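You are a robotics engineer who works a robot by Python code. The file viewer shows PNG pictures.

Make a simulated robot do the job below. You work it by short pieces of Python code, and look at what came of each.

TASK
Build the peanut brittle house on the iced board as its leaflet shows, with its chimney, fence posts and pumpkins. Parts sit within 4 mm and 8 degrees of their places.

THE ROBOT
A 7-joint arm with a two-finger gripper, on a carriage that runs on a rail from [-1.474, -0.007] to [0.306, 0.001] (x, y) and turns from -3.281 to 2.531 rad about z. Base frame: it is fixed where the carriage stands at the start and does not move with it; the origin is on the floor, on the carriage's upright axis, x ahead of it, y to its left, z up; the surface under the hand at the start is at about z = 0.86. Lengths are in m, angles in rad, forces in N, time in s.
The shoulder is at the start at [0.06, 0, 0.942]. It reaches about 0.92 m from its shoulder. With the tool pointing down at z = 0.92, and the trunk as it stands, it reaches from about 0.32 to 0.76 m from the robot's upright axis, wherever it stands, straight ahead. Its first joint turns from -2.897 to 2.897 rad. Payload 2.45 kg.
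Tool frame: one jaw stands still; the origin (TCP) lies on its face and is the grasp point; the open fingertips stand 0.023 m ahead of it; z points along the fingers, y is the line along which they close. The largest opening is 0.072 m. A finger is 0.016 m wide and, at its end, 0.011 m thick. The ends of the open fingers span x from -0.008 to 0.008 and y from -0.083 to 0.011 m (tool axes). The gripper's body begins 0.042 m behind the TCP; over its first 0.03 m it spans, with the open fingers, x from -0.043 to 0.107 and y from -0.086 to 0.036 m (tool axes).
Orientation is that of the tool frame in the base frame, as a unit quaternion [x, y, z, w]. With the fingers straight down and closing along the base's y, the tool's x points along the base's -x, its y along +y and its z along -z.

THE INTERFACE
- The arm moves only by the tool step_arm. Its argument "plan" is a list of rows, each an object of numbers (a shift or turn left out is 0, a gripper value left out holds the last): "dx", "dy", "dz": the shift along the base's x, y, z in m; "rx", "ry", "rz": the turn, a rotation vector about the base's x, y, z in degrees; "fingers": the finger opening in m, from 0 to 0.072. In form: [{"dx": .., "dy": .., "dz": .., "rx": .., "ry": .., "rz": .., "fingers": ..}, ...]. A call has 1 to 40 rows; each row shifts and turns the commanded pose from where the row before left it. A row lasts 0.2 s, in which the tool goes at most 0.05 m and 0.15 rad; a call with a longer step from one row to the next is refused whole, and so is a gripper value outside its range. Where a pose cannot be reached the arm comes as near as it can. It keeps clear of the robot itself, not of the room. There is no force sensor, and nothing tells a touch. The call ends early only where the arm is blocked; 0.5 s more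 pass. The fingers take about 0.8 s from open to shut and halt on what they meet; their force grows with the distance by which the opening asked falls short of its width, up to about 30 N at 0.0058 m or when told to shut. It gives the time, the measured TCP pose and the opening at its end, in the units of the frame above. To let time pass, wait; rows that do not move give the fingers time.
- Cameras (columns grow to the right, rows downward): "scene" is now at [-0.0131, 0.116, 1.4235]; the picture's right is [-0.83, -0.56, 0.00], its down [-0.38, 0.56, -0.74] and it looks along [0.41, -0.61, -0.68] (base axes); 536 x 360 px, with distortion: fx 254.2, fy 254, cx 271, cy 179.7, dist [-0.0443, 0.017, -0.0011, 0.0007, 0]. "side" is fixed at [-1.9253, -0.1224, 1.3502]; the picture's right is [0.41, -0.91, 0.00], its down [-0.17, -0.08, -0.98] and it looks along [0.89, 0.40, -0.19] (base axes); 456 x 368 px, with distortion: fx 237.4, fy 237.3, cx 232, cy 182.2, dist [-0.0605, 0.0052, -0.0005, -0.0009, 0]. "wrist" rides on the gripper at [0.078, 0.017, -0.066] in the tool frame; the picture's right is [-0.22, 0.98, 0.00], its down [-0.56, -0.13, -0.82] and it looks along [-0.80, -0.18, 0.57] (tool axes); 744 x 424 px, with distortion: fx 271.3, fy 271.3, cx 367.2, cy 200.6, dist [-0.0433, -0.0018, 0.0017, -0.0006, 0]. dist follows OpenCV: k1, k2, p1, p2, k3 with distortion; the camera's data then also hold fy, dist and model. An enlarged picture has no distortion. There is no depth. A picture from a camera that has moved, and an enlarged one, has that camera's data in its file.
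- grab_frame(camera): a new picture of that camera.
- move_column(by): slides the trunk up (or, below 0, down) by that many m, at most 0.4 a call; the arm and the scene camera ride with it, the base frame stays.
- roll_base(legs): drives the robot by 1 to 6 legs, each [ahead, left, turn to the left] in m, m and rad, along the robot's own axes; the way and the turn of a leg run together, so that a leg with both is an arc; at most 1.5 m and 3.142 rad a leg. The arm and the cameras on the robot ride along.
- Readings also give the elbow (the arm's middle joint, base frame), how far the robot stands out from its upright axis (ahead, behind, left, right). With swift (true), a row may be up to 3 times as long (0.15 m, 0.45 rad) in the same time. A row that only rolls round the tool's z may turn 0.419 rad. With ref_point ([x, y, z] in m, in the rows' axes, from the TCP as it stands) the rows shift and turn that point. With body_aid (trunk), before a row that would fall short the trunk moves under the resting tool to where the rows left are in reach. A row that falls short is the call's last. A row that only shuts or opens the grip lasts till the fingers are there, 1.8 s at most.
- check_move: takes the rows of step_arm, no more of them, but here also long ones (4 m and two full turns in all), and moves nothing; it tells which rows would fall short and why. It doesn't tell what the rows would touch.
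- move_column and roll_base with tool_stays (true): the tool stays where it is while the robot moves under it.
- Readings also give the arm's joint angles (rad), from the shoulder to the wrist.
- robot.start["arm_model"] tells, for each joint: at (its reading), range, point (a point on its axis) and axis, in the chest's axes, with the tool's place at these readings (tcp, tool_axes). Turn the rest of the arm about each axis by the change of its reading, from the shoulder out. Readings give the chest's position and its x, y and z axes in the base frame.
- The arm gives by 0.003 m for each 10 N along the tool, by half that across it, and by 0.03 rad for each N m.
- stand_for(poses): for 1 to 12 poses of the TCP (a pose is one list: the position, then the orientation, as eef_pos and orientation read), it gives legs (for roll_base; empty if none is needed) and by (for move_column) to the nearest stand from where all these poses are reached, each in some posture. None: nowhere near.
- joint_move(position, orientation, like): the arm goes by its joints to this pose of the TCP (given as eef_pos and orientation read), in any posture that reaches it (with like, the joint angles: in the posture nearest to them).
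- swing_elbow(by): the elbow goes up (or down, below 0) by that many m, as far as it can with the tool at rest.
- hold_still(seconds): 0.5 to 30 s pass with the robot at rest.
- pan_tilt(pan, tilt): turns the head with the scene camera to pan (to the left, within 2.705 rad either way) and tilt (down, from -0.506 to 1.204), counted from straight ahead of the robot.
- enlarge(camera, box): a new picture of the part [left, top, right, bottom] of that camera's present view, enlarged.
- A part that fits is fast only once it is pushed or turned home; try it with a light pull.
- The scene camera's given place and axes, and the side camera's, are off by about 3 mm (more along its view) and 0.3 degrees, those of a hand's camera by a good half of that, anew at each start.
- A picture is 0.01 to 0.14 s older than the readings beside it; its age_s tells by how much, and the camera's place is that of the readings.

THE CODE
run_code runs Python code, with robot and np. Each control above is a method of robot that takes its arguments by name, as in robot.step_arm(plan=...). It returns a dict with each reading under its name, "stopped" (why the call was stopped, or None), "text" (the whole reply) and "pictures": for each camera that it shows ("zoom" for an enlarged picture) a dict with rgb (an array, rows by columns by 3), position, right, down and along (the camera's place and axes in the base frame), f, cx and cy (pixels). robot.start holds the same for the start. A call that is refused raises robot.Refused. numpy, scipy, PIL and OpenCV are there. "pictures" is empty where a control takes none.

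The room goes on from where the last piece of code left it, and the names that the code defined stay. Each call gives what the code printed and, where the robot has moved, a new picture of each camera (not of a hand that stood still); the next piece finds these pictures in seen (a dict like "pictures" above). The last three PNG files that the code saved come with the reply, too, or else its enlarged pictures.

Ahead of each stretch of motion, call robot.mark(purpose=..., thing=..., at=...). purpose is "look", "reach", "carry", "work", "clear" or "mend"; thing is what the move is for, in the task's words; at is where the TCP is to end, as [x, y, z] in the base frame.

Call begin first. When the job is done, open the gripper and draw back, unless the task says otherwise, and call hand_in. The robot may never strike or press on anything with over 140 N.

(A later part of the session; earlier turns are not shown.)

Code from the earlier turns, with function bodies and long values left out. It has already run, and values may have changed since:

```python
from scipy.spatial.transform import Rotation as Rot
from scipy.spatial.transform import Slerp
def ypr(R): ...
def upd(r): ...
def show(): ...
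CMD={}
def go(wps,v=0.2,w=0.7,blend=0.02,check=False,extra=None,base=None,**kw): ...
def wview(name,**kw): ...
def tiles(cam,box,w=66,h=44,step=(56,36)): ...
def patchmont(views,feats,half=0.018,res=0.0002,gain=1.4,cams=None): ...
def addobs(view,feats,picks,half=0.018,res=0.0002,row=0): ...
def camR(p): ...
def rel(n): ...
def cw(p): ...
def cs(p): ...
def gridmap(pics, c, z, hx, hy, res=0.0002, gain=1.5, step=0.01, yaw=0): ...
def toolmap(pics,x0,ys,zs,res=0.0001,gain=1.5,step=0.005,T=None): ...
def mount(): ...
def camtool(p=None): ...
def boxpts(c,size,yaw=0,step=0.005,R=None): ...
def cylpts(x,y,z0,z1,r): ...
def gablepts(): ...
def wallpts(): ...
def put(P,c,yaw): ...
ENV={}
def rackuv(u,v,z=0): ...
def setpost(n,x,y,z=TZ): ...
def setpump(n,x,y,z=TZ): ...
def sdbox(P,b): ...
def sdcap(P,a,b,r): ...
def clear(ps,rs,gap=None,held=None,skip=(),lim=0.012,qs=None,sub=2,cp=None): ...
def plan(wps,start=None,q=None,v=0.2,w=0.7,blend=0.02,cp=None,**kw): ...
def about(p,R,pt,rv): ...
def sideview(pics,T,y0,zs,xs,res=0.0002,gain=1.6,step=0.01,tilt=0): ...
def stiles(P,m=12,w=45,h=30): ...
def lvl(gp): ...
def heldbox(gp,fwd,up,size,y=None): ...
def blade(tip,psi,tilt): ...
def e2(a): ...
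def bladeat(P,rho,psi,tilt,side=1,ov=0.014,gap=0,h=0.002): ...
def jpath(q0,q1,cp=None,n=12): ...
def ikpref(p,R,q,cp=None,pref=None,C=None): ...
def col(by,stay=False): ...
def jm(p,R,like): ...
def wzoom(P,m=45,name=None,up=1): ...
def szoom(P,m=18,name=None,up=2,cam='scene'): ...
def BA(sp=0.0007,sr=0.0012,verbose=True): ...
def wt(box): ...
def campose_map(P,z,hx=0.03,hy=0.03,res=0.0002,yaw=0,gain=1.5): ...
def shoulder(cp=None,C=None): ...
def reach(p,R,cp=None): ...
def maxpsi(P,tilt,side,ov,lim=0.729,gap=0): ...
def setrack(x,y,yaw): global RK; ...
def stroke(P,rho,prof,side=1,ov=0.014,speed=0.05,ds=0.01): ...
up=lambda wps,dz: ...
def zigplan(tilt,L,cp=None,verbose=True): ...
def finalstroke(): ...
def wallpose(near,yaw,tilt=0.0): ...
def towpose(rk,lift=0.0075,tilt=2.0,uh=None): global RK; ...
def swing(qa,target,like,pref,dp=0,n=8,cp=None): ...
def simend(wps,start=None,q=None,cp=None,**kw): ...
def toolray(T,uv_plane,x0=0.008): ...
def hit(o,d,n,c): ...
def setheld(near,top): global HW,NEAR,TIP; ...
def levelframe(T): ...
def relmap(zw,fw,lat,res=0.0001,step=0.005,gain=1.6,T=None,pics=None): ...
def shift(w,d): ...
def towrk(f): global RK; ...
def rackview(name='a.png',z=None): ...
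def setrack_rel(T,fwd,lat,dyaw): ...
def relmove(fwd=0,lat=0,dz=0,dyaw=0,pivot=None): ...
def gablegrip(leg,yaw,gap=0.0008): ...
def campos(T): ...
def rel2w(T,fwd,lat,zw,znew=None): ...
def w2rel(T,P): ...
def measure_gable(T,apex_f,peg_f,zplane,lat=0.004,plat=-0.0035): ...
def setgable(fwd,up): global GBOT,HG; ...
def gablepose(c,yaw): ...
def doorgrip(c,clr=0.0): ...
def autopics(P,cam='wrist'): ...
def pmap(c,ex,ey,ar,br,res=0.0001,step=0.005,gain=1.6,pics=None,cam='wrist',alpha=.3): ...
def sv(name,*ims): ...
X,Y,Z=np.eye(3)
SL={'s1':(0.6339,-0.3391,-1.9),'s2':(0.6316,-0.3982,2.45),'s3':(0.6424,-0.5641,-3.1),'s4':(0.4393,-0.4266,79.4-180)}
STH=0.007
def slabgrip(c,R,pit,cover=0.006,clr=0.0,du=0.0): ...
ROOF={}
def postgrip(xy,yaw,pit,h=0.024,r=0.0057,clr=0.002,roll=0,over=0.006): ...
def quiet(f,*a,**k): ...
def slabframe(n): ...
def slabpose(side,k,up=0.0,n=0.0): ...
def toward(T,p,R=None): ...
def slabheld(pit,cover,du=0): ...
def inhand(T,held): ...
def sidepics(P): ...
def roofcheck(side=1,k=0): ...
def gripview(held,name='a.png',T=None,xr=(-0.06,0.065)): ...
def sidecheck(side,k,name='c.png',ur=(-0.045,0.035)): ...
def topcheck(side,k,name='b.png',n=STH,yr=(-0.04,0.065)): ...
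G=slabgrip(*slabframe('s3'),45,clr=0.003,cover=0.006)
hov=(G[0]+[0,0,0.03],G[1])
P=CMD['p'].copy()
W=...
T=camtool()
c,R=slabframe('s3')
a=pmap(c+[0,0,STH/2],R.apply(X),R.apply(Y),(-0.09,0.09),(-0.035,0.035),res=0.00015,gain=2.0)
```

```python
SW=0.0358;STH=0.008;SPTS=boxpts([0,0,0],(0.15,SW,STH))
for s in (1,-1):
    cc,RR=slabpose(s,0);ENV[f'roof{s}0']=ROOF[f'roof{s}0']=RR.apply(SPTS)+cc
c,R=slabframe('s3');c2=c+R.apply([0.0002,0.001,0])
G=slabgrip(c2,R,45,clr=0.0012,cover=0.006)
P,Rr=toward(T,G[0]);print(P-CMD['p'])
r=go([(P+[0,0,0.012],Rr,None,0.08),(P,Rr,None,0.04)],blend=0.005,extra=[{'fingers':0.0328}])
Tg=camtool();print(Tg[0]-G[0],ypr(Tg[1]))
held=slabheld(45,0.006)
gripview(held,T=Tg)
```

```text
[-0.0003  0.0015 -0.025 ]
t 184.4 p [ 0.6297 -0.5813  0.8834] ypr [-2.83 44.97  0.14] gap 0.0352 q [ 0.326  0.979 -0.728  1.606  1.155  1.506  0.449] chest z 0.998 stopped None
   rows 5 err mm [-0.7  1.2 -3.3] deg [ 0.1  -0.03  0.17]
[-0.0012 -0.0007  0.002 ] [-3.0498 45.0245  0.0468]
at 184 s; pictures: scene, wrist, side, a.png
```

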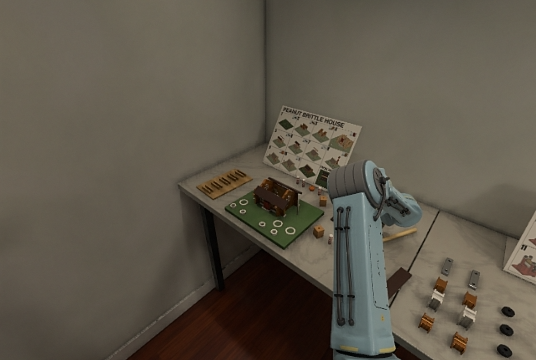

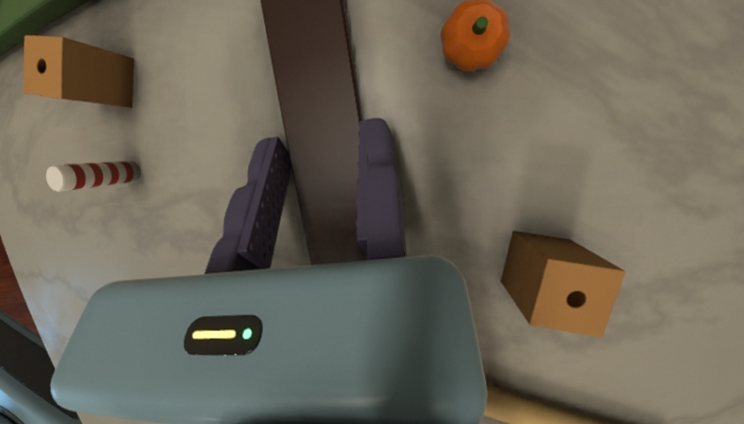

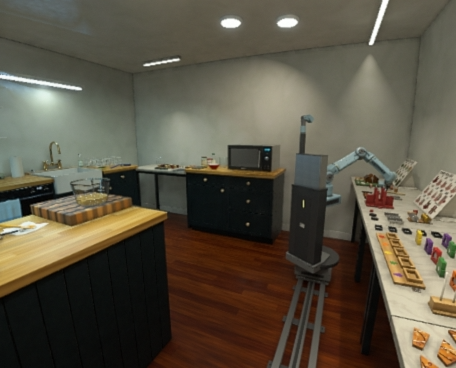

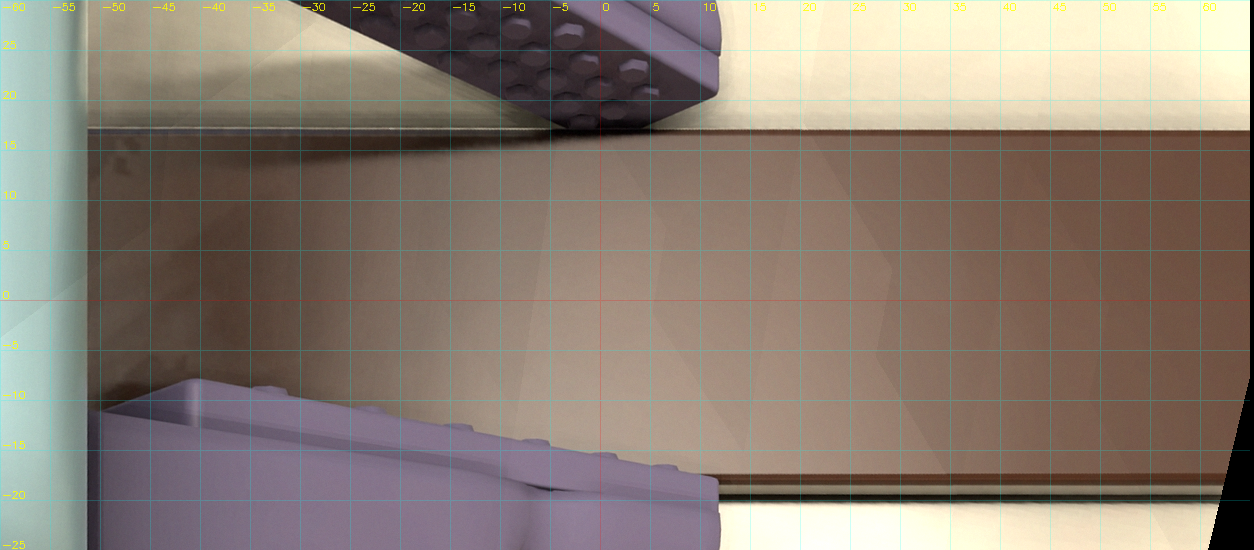

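```python
ENV.pop('s3')
held=slabheld(45,0.005)
def upperpose(side,tilt=8.5,gap=0.001,n=0.0):
    """upper slab, its top edge on the gables, its lower edge raised by the tilt"""
    c,R=slabpose(side,1,up=gap,n=n);piv=c+R.apply([0,-side*SW/2,-STH/2])
    return about(c,R,piv,[side*tilt,0,0])
Pu0=slabgrip(*upperpose(-1,n=0.0003),45,cover=0.005)
Pu=slabgrip(*upperpose(-1,gap=0.002,n=0.009),45,cover=0.005)
robot.mark(purpose='carry',thing='roof slab',at=[float(x) for x in Pu0[0]])
r=go([(CMD['p']+[0,0.001,0.012],CMD['R'],None,0.05)],blend=0.005)
gripview(held)
print(reach(*Pu),reach(*Pu0))
Rm=Slerp([0,1],Rot.concatenate([CMD['R'],Pu[1]]))
W=[(CMD['p']+[0,0.003,0.045],Rm(0.1),None,0.12),(np.array([0.72,-0.555,0.995]),Rm(0.9),None),(Pu[0]+[-0.03,-0.004,0.025],Pu[1],None),Pu+(None,0.08)]
e,qe=plan(W,blend=0.015,gap=0.035,held=held,lim=0.025,v=0.16)
plan([Pu0+(None,0.03)],start=e,q=qe,gap=0.043,held=held,lim=0.025,blend=0.004)
```

```text
t 185.2 p [ 0.6314 -0.5799  0.8964] ypr [-2.83 44.97  0.14] gap 0.0352 q [ 0.321  0.956 -0.735  1.609  1.138  1.508  0.464] chest z 0.998 stopped None
   rows 2 err mm [ 1.   1.6 -2.3] deg [ 0.1  -0.03  0.17]
0.7028278093587345 0.6986411143724471
16 rows
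   clearances mm: {'held/roof-10': (np.float64(6.7), 16), 'held/gableF': (np.float64(8.9), 16), 'held/gableN': (np.float64(8.9), 16), 'ffix/roof-10': (np.float64(9.6), 16), 'held/table': (np.float64(15.0), 0), 'held/stick': (np.float64(16.9), 13), 'ffix/table': (np.float64(18.0), 0), 'fmov/table': (np.float64(18.0), 0), 'motor/c3': (np.float64(20.9), 0), 'ffix/wallB': (np.float64(21.8), 16), 'held/wallB': (np.float64(23.9), 16), 'body/c3': (np.float64(24.8), 0)} | ik err 0.0 min q4 0.8 q6 1.51 q end [ 0.13  1.17 -0.75  0.8   1.04  1.76  1.44]
3 rows
   clearances mm: {'ffix/roof-10': (np.float64(0.8), 3), 'held/gableF': (np.float64(0.9), 3), 'held/gableN': (np.float64(0.9), 3), 'held/roof-10': (np.float64(1.7), 2), 'ffix/wallB': (np.float64(13.4), 3), 'held/wallB': (np.float64(16.4), 3), 'motor/roof-10': (np.float64(22.0), 3)} | ik err 0.0 min q4 0.8 q6 1.75 q end [ 0.12  1.16 -0.74  0.84  1.04  1.75  1.42]
at 185 s; pictures: scene, wrist, side, a.png
```

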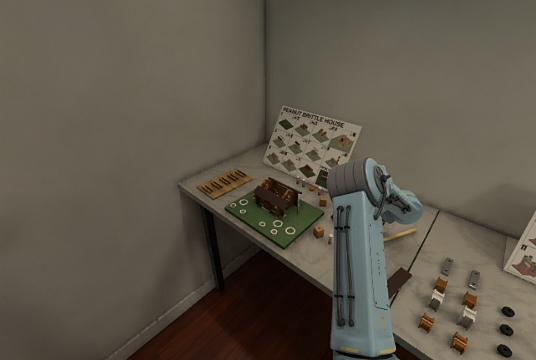

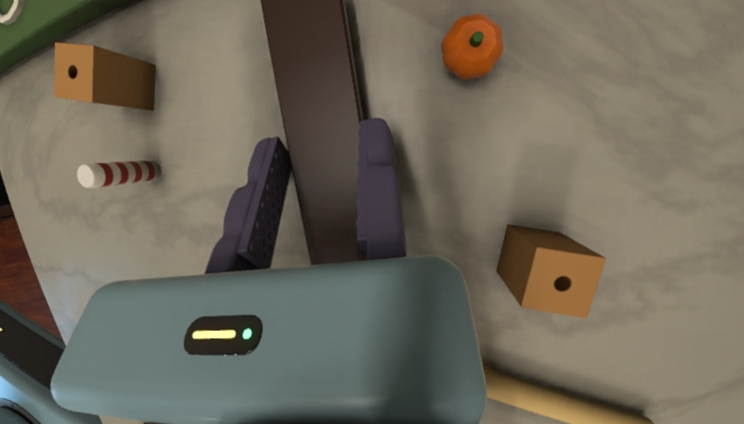

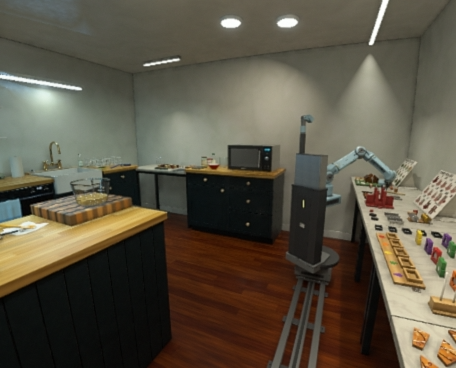

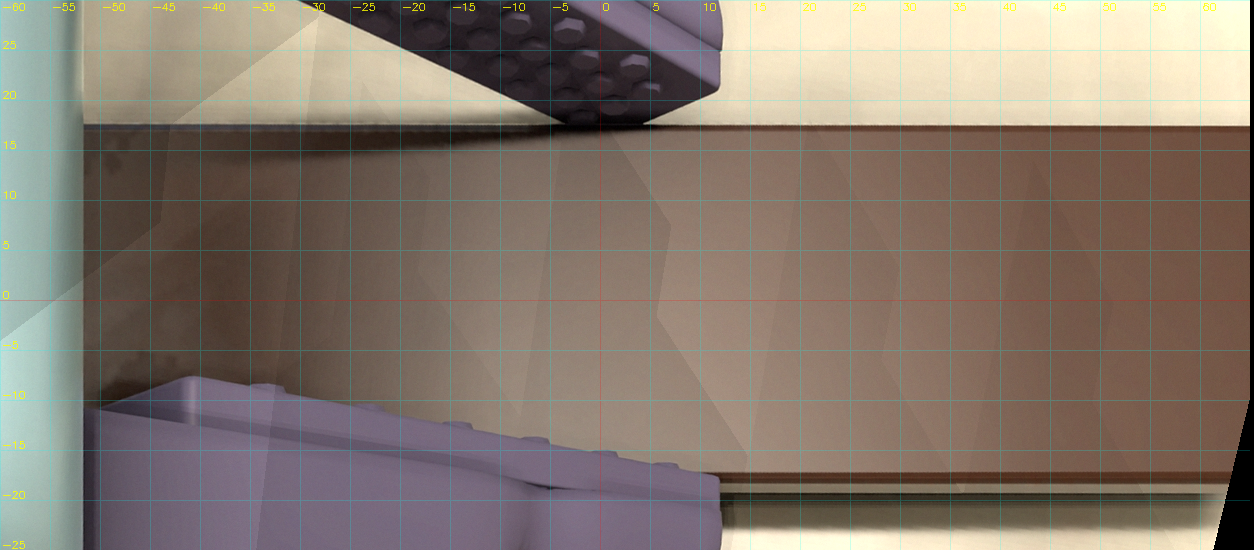

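```python
CMD['p']=CMD['p']+[0.0006,0.0008,-0.002]
W[0]=(CMD['p']+[0,0.003,0.045],)+W[0][1:]
r=go(W,blend=0.015,v=0.16)
T=gripview(held)
ch,Rh=inhand(T,held)
c,R=slabpose(-1,1)
print('slab rel. target',R.inv().apply(ch-c),(Rh*R.inv()).as_rotvec(degrees=True),R.inv().apply(upperpose(-1)[0]-c))
topcheck(-1,1,yr=(-0.07,0.035));sidecheck(-1,1,ur=(-0.035,0.06))
```

```text
t 188.9 p [ 0.9097 -0.5248  0.9771] ypr [23.39 39.44 34.3 ] gap 0.0352 q [ 0.143  1.164 -0.73   0.791  1.026  1.751  1.452] chest z 0.9986 stopped None
   rows 16 err mm [ 0.3 -0.8  0.2] deg [ 0.1  -0.11 -0.1 ]
slab rel. target [-0.0006  0.0018  0.0107] [-8.4203 -0.1113 -0.0648] [0.     0.0018 0.0026]
at 189 s; pictures: scene, wrist, side, a.png, b.png, c.png
```

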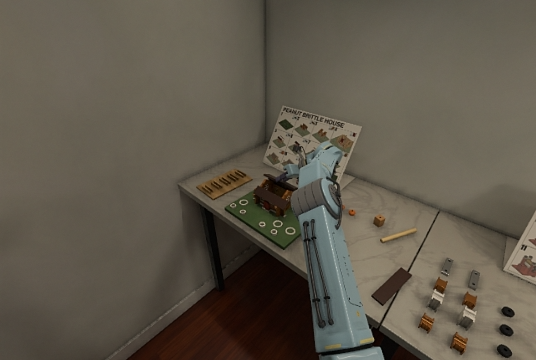

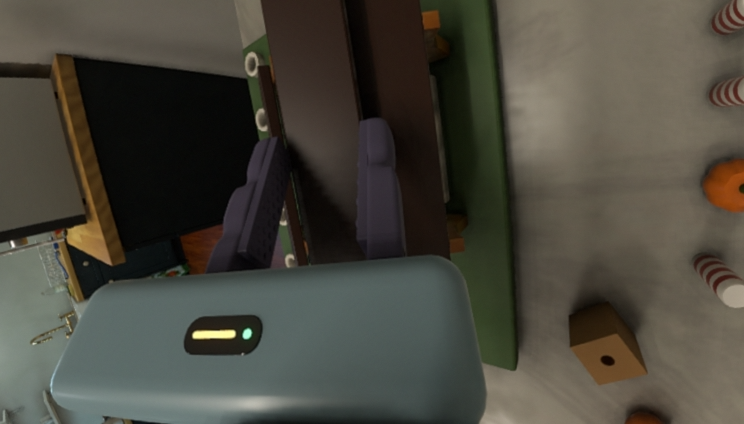

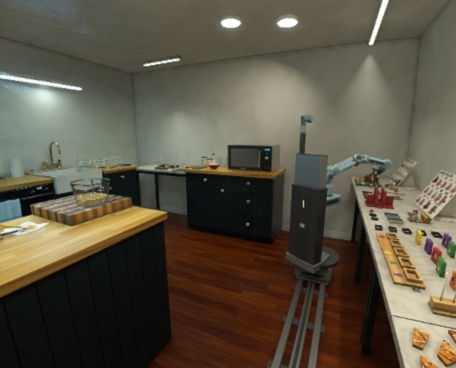

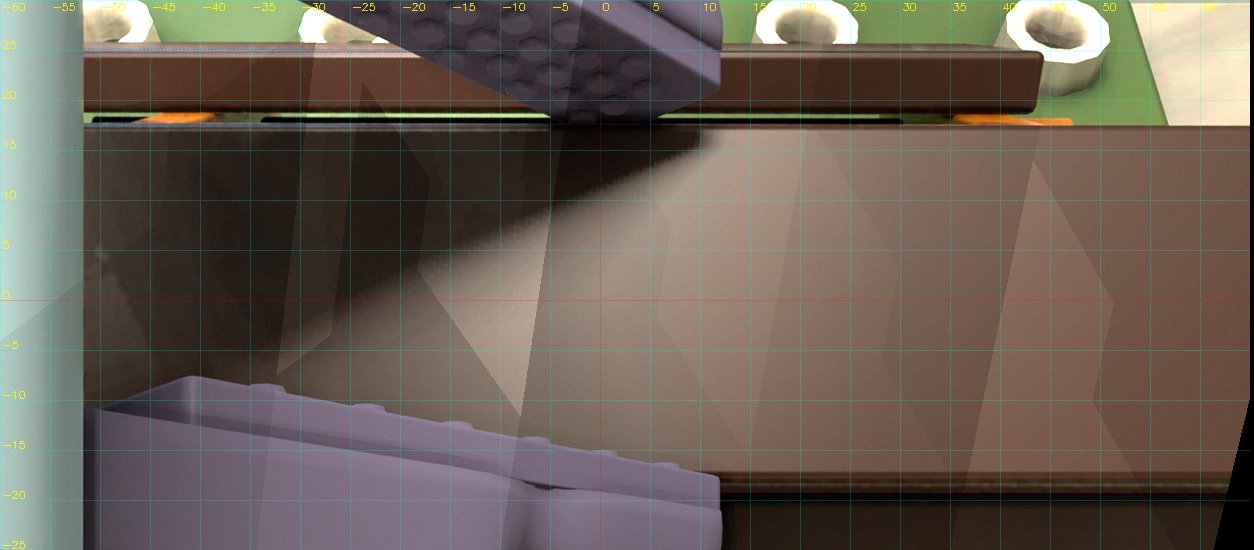

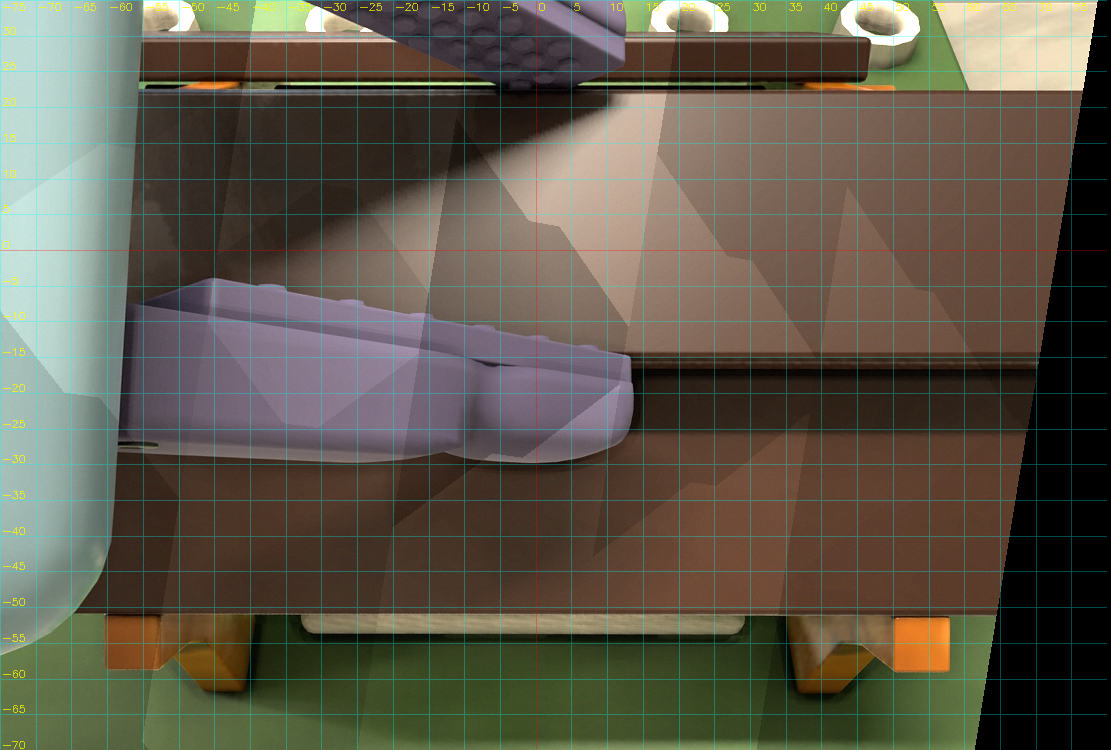

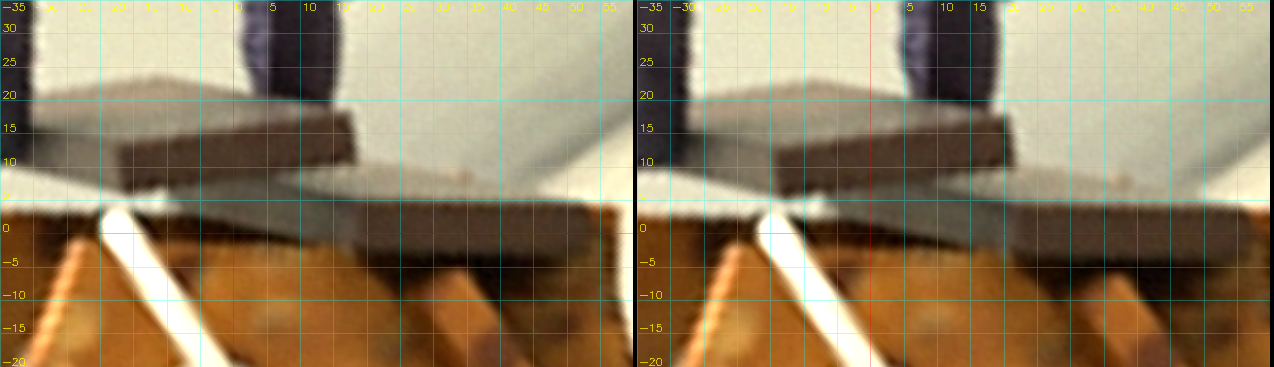

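```python
P=CMD['p'].copy();Rr=CMD['R']
r=go([(P+R.apply([-0.0013,0.0022,-0.002]),Rr,None,0.03),(P+R.apply([-0.0014,0.002,-0.0072]),Rr,None,0.025)],blend=0.003)
topcheck(-1,1,yr=(-0.07,0.035));sidecheck(-1,1,ur=(-0.035,0.06))
```

```text
t 189.9 p [ 0.9098 -0.518   0.9715] ypr [23.27 39.49 34.19] gap 0.0352 q [ 0.124  1.148 -0.723  0.85   1.03   1.735  1.422] chest z 0.9986 stopped None
   rows 3 err mm [ 1.8  0.2 -0.6] deg [-0.   -0.1  -0.14]
at 190 s; pictures: scene, wrist, side, b.png, c.png
```

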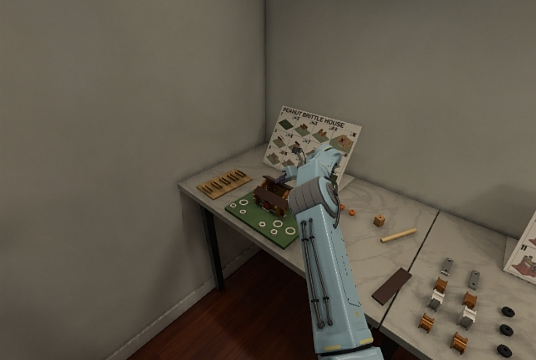

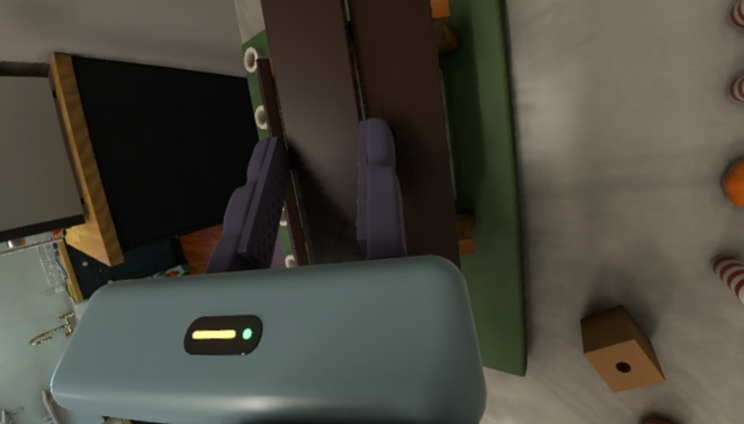

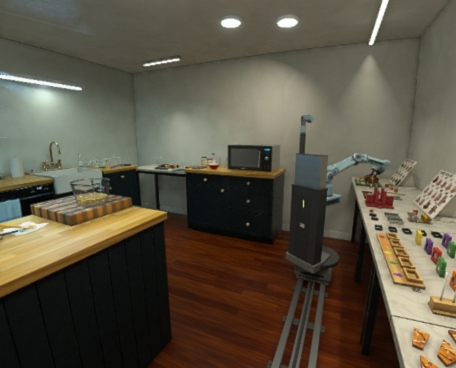

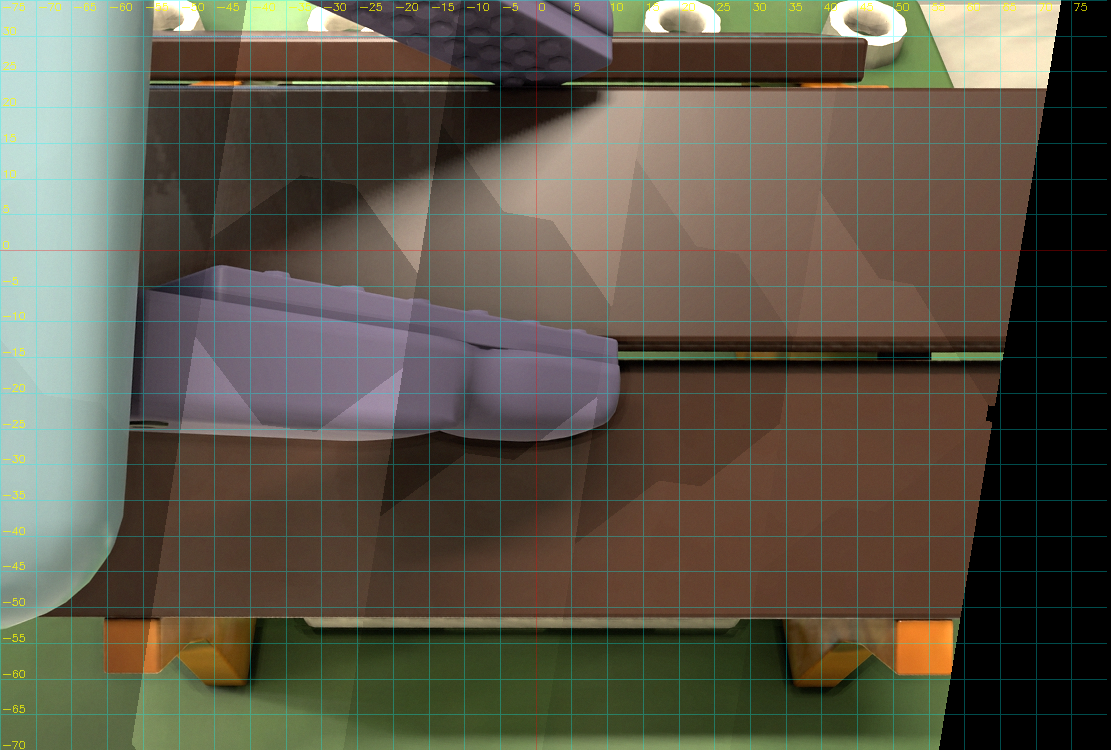

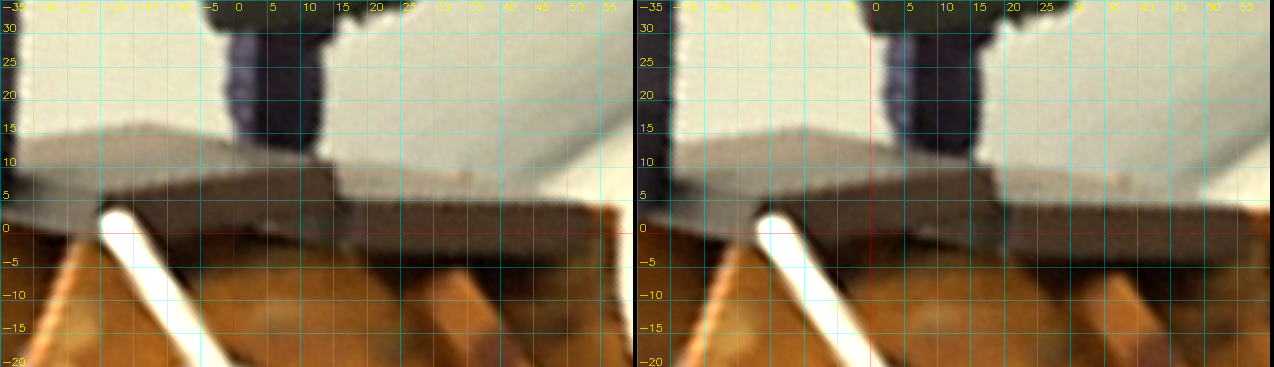

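```python
robot.mark(purpose='clear',thing='roof slab',at=[float(x) for x in CMD['p']+R.apply([-0.01,0,0.03])])
upd(robot.step_arm(plan=[{'fingers':0.043}]));show()
topcheck(-1,1,yr=(-0.07,0.035));sidecheck(-1,1,ur=(-0.035,0.06))
```

```text
t 190.5 p [ 0.9097 -0.5181  0.9713] ypr [23.45 39.53 34.37] gap 0.0433 q [ 0.124  1.148 -0.723  0.85   1.03   1.735  1.422] chest z 0.9986 stopped None
at 191 s; pictures: scene, wrist, side, b.png, c.png
```

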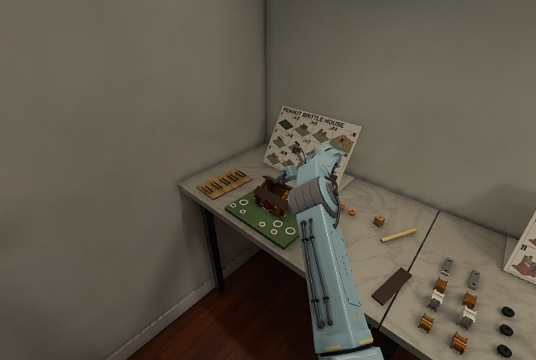

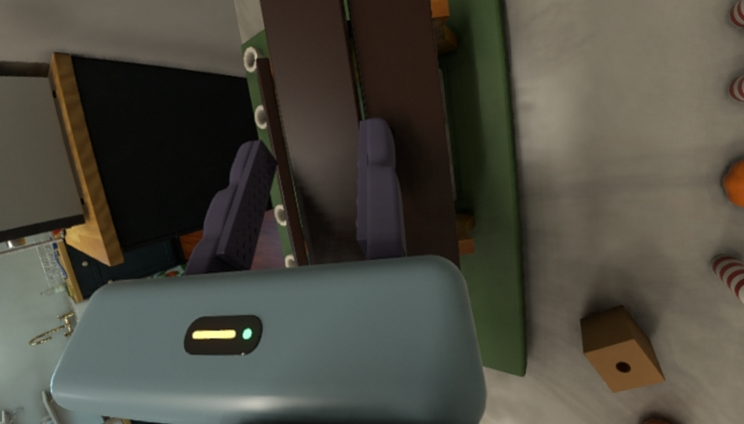

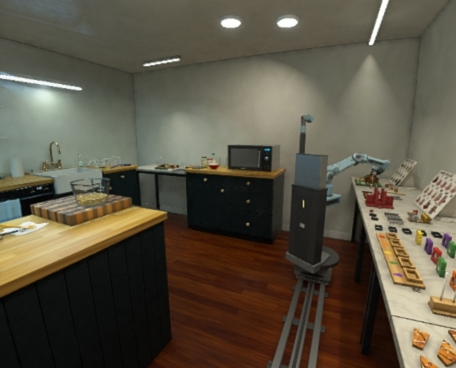

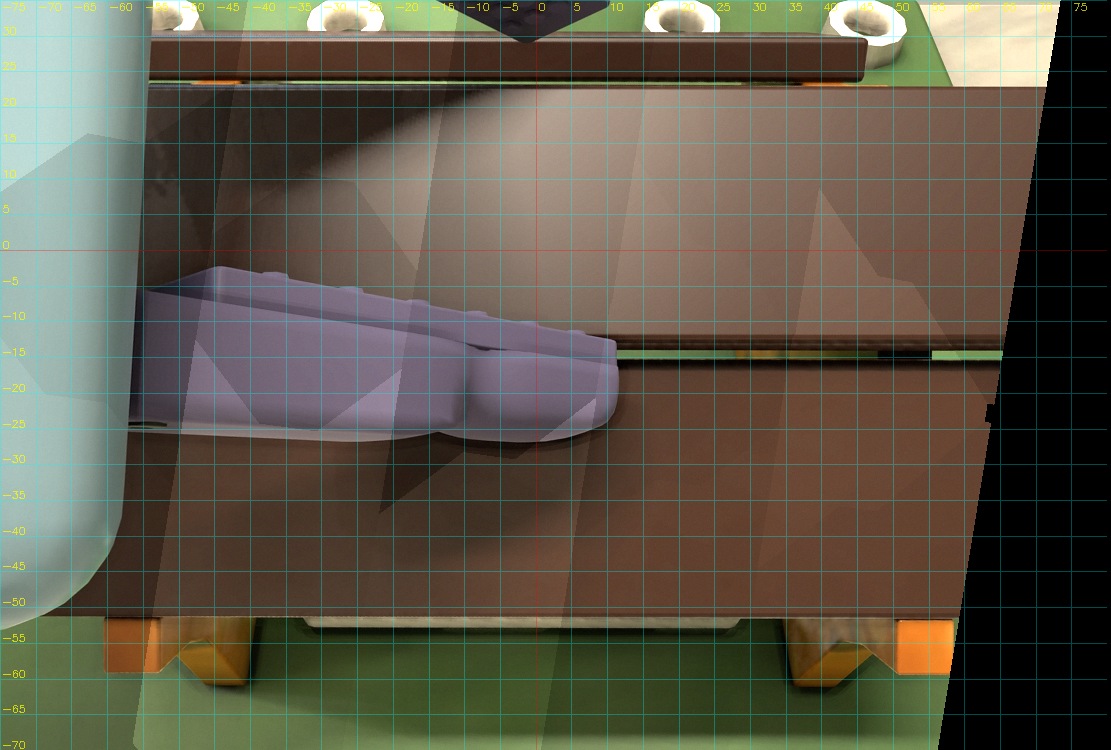

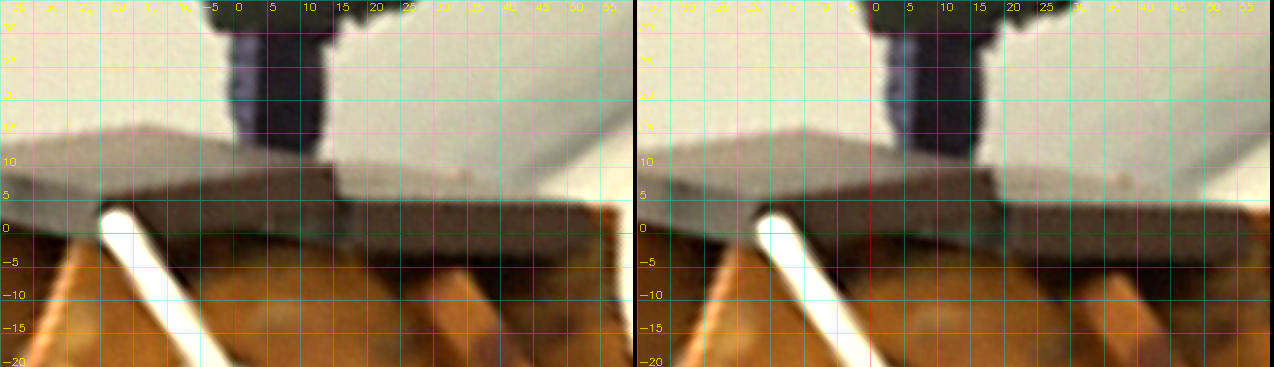

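```python
P=CMD['p'].copy()
r=go([(P+R.apply([0,-0.0035,0.0005]),CMD['R'],None,0.012)],blend=0.002)
topcheck(-1,1,yr=(-0.07,0.035));sidecheck(-1,1,ur=(-0.035,0.06))
```

```text
t 191.3 p [ 0.9086 -0.5216  0.9704] ypr [23.45 39.53 34.37] gap 0.0433 q [ 0.133  1.157 -0.721  0.833  1.03   1.738  1.428] chest z 0.9986 stopped None
   rows 2 err mm [ 0.6 -0.2 -0.2] deg [ 0.11 -0.01 -0.07]
at 191 s; pictures: scene, wrist, side, b.png, c.png
```

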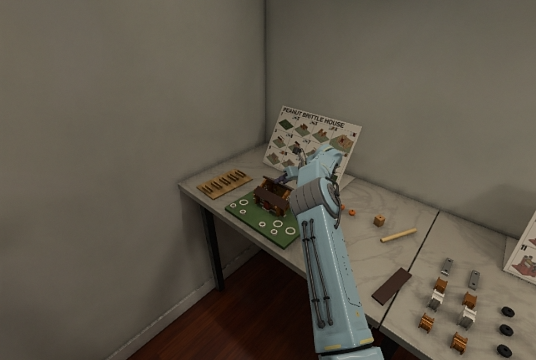

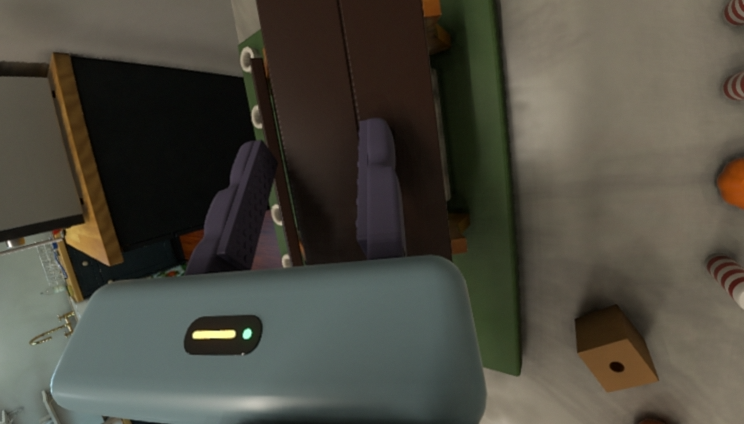

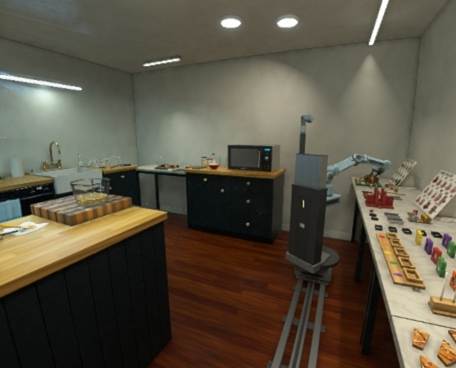

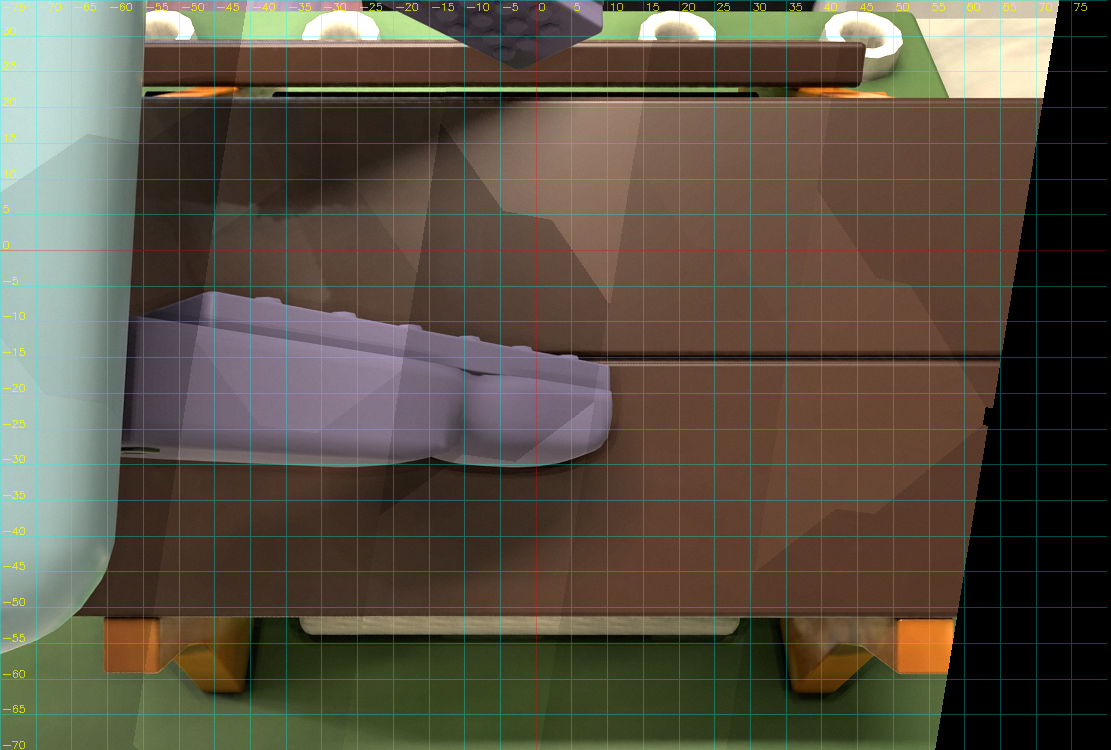

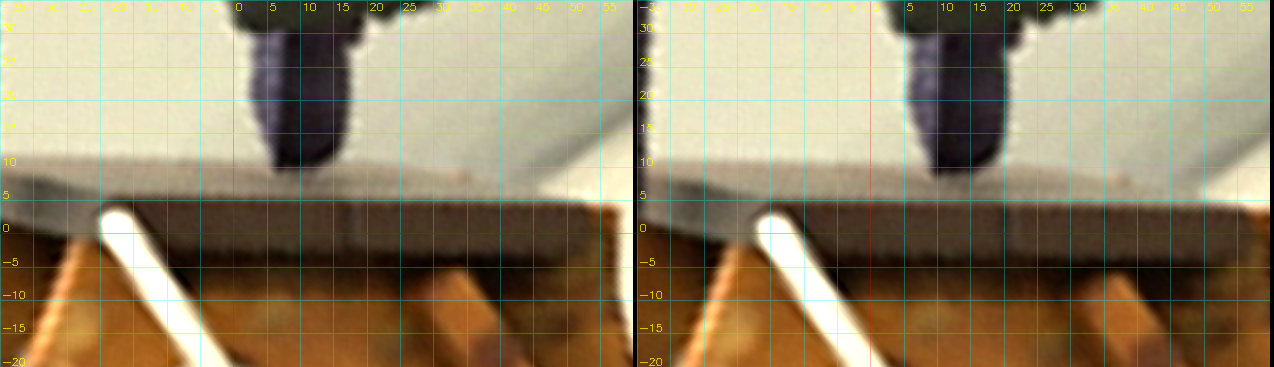

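```python
ENV['roof-11']=ROOF['roof-11']=R.apply(SPTS)+c
SL['s4']=(0.4393,-0.4266,79.4)
for pit in (55,70):
    G=slabgrip(*slabframe('s4'),pit,clr=0.003,cover=0.005);hov=(G[0]+[0,0,0.03],G[1])
    P=CMD['p'].copy()
    W=[(P+R.apply([-0.004,0,0.018]),CMD['R'],None,0.08),(P+[-0.06,0,0.04],CMD['R'],None),(hov[0]+[0.03,-0.01,0.04],hov[1],0.047),hov+(None,0.12)]
    e,qe=plan(W,blend=0.015,gap=0.045,lim=0.025,v=0.25)
    e,qe=plan([G+(None,0.05)],start=e,q=qe,gap=0.047,blend=0.005,lim=0.02)
    held=slabheld(pit,0.005)
    Pu0=slabgrip(*upperpose(1,tilt=7,n=0.001),pit,cover=0.005);Pu=slabgrip(*upperpose(1,tilt=7,gap=0.002,n=0.009),pit,cover=0.005)
    W2=[(G[0]+[0,0,0.04],G[1],None,0.1),(G[0]+[0.03,0.01,0.1],G[1],None),(Pu[0]+[-0.06,0.04,0.04],Pu[1],None),Pu+(None,0.1)]
    e,qe=plan(W2,start=e,q=qe,gap=0.035,held=held,skip=('s4',),lim=0.025,blend=0.015)
    plan([Pu0+(None,0.03)],start=e,q=qe,gap=0.035,held=held,lim=0.02,blend=0.004)
```

```text
18 rows
   clearances mm: {'ffix/roof-10': (np.float64(3.1), 0), 'ffix/roof-11': (np.float64(3.1), 0), 'fmov/roof-11': (np.float64(10.1), 0), 'ffix/wallB': (np.float64(15.1), 0), 'motor/roof-11': (np.float64(18.8), 0), 'motor/roof-10': (np.float64(24.0), 0)} | ik err 0.0 min q4 0.81 q6 1.58 q end [ 0.61  0.71 -0.37  1.79 -0.08  1.58 -0.44]
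4 rows
   clearances mm: {'ffix/table': (np.float64(3.0), 4), 'fmov/table': (np.float64(3.0), 4), 'ffix/s4': (np.float64(3.4), 4), 'fmov/s4': (np.float64(8.6), 3)} | ik err 0.0 min q4 1.79 q6 1.51 q end [ 0.62  0.76 -0.37  1.8  -0.03  1.51 -0.44]
21 rows
   clearances mm: {'held/table': (np.float64(0.0), 0), 'ffix/table': (np.float64(3.0), 0), 'fmov/table': (np.float64(3.0), 0), 'held/roof10': (np.float64(5.8), 21), 'fmov/roof10': (np.float64(8.6), 21), 'held/gableN': (np.float64(8.9), 21), 'held/gableF': (np.float64(8.9), 21), 'ffix/roof-11': (np.float64(9.8), 21), 'held/roof-11': (np.float64(10.3), 21), 'held/stick': (np.float64(20.4), 19), 'fmov/wallF': (np.float64(20.5), 21), 'held/wallF': (np.float64(23.1), 21)} | ik err 0.0 min q4 1.47 q6 0.51 q end [-0.25  0.81 -0.67  1.47  1.17  0.56  1.19]
2 rows
   clearances mm: {'fmov/roof10': (np.float64(0.5), 2), 'held/gableN': (np.float64(1.3), 2), 'held/gableF': (np.float64(1.3), 2), 'held/roof10': (np.float64(1.6), 2), 'ffix/roof-11': (np.float64(1.7), 2), 'held/roof-11': (np.float64(3.2), 2), 'fmov/wallF': (np.float64(12.7), 2), 'held/wallF': (np.float64(16.2), 2)} | ik err 0.0 min q4 1.47 q6 0.55 q end [-0.24  0.82 -0.65  1.47  1.19  0.55  1.17]
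18 rows
   clearances mm: {'ffix/roof-10': (np.float64(3.1), 0), 'ffix/roof-11': (np.float64(3.1), 0), 'fmov/roof-11': (np.float64(10.1), 0), 'ffix/wallB': (np.float64(15.1), 0), 'motor/roof-11': (np.float64(18.8), 0), 'motor/roof-10': (np.float64(24.0), 0)} | ik err 0.0 min q4 0.82 q6 1.24 q end [ 0.44  0.62 -0.54  1.94  0.11  1.24 -0.38]
4 rows
   clearances mm: {'ffix/table': (np.float64(3.0), 4), 'fmov/table': (np.float64(3.0), 4), 'ffix/s4': (np.float64(3.4), 4), 'fmov/s4': (np.float64(8.6), 3)} | ik err 0.0 min q4 1.94 q6 1.17 q end [ 0.46  0.67 -0.52  1.96  0.18  1.17 -0.39]
21 rows
   clearances mm: {'held/table': (np.float64(0.0), 0), 'ffix/table': (np.float64(3.0), 0), 'fmov/table': (np.float64(3.0), 0), 'held/roof10': (np.float64(5.8), 21), 'fmov/roof10': (np.float64(8.6), 21), 'held/gableF': (np.float64(8.9), 21), 'held/gableN': (np.float64(8.9), 21), 'ffix/roof-11': (np.float64(9.8), 21), 'held/roof-11': (np.float64(10.3), 21), 'held/stick': (np.float64(20.4), 19), 'fmov/wallF': (np.float64(20.5), 21), 'held/wallF': (np.float64(23.1), 21)} | ik err 0.0 min q4 1.29 q6 0.74 q end [-0.4   0.96 -0.97  1.29  0.74  0.83  1.63]
2 rows
   clearances mm: {'fmov/roof10': (np.float64(0.5), 2), 'held/gableF': (np.float64(1.3), 2), 'held/gableN': (np.float64(1.3), 2), 'held/roof10': (np.float64(1.6), 2), 'ffix/roof-11': (np.float64(1.7), 2), 'held/roof-11': (np.float64(3.2), 2), 'fmov/wallF': (np.float64(12.7), 2), 'held/wallF': (np.float64(16.2), 2)} | ik err 0.0 min q4 1.29 q6 0.82 q end [-0.39  0.97 -0.96  1.29  0.76  0.82  1.62]
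at 191 s; pictures: none, as the robot has not moved
```

```python
pit=55
G=slabgrip(*slabframe('s4'),pit,clr=0.003,cover=0.005);hov=(G[0]+[0,0,0.03],G[1])
W=[(P+R.apply([-0.004,0,0.018]),CMD['R'],None,0.08),(P+[-0.06,0,0.04],CMD['R'],None),(hov[0]+[0.03,-0.01,0.04],hov[1],0.047),hov+(None,0.12)]
robot.mark(purpose='reach',thing='roof slab',at=[float(x) for x in G[0]])
r=go(W,blend=0.015,v=0.25)
T=camtool();print(T[0]-hov[0],ypr(T[1]))
c,R=slabframe('s4')
a=pmap(c+[0,0,STH/2],R.apply(X),R.apply(Y),(-0.09,0.09),(-0.035,0.035),res=0.00015,gain=2.0)
sv('a.png',a)
szoom(np.array([[0.92,-0.476,0.91]]),30,'b.png')
```

```text
t 195.2 p [ 0.4582 -0.4377  0.9165] ypr [79.06 55.03 -0.13] gap 0.0473 q [ 0.62   0.702 -0.36   1.785 -0.084  1.583 -0.433] chest z 0.9971 stopped None
   rows 18 err mm [-0.4 -0.7  1.4] deg [-0.04 -0.07 -0.23]
[-0.0002 -0.0012 -0.0005] [79.2352 55.1061 -0.1146]
at 195 s; pictures: scene, wrist, side, a.png, b.png
```

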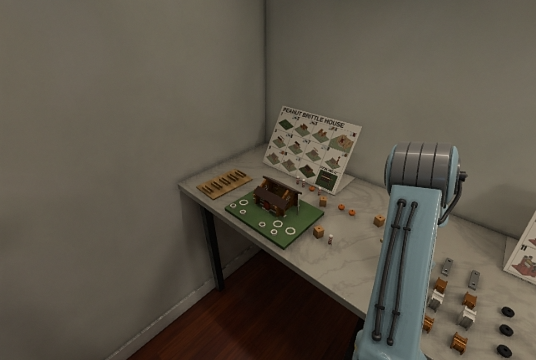

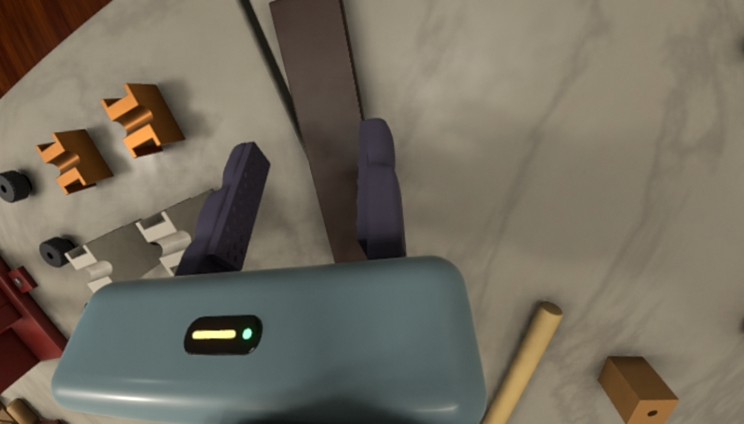

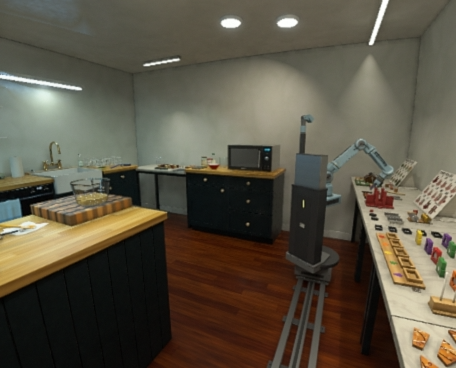

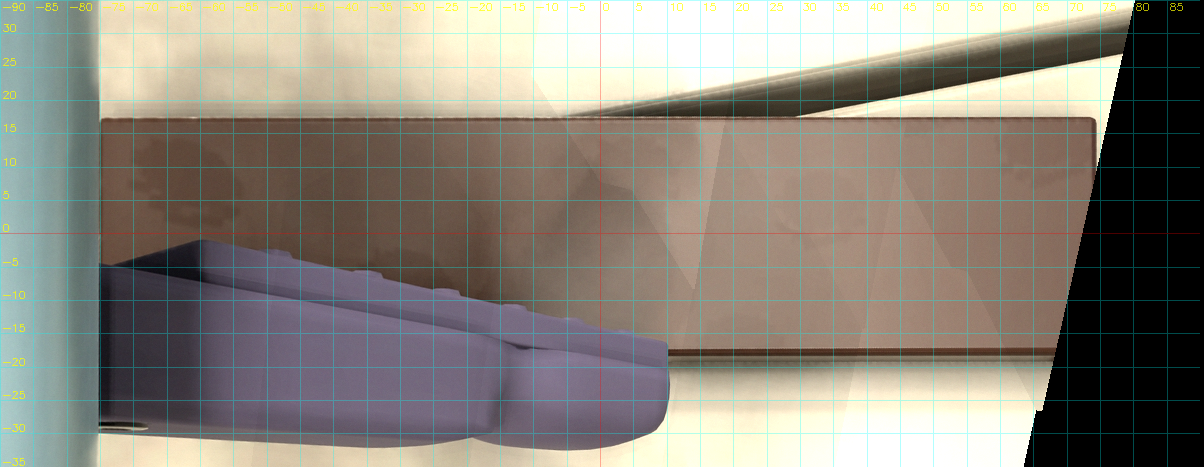

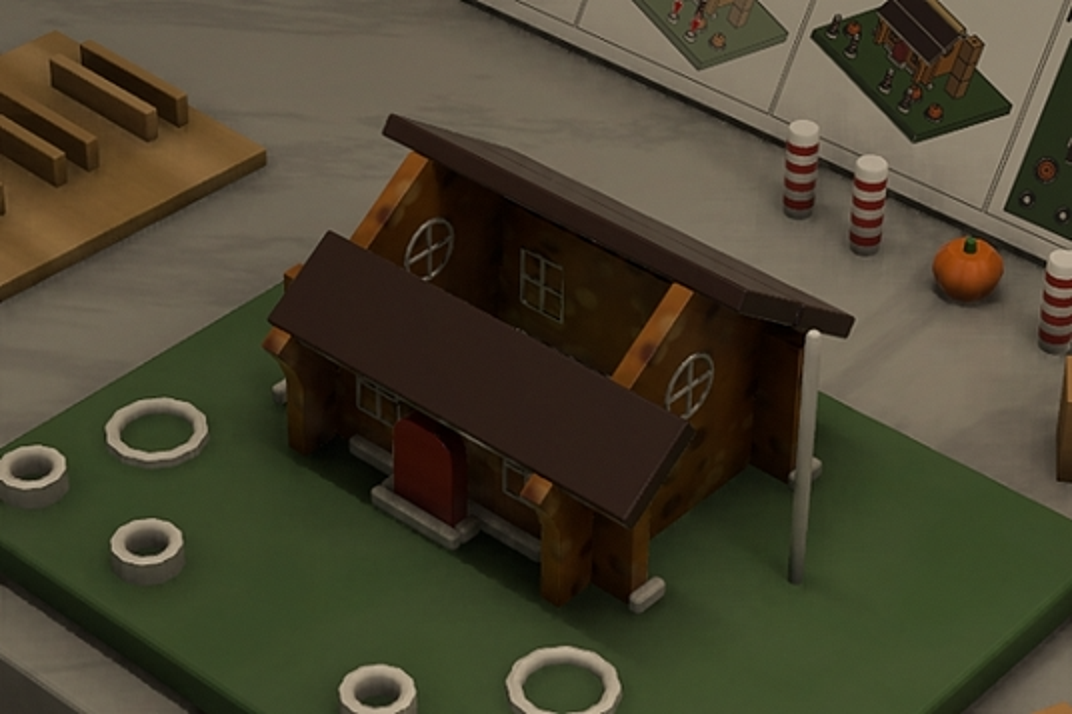

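```python
c2=c+R.apply([-0.0003,-0.0003,0])
G=slabgrip(c2,R,pit,clr=0.0012,cover=0.0056)
P,Rr=toward(T,G[0]);print(P-CMD['p'])
r=go([(P+[0,0,0.012],Rr,None,0.08),(P,Rr,None,0.04)],blend=0.005,extra=[{'fingers':0.0328}])
Tg=camtool();print(Tg[0]-G[0],ypr(Tg[1]))
held=slabheld(pit,0.005)
gripview(held,T=Tg)
```

```text
[-0.0014  0.0012 -0.0301]
t 197.1 p [ 0.4581 -0.438   0.8848] ypr [79.33 55.04  0.13] gap 0.0353 q [ 0.613  0.756 -0.374  1.799 -0.028  1.515 -0.447] chest z 0.9971 stopped None
   rows 5 err mm [ 0.8 -2.2 -0.2] deg [-0.03  0.08 -0.18]
[-0.0005 -0.0007 -0.0006] [79.3795 55.1713  0.0872]
at 197 s; pictures: scene, wrist, side, a.png
```

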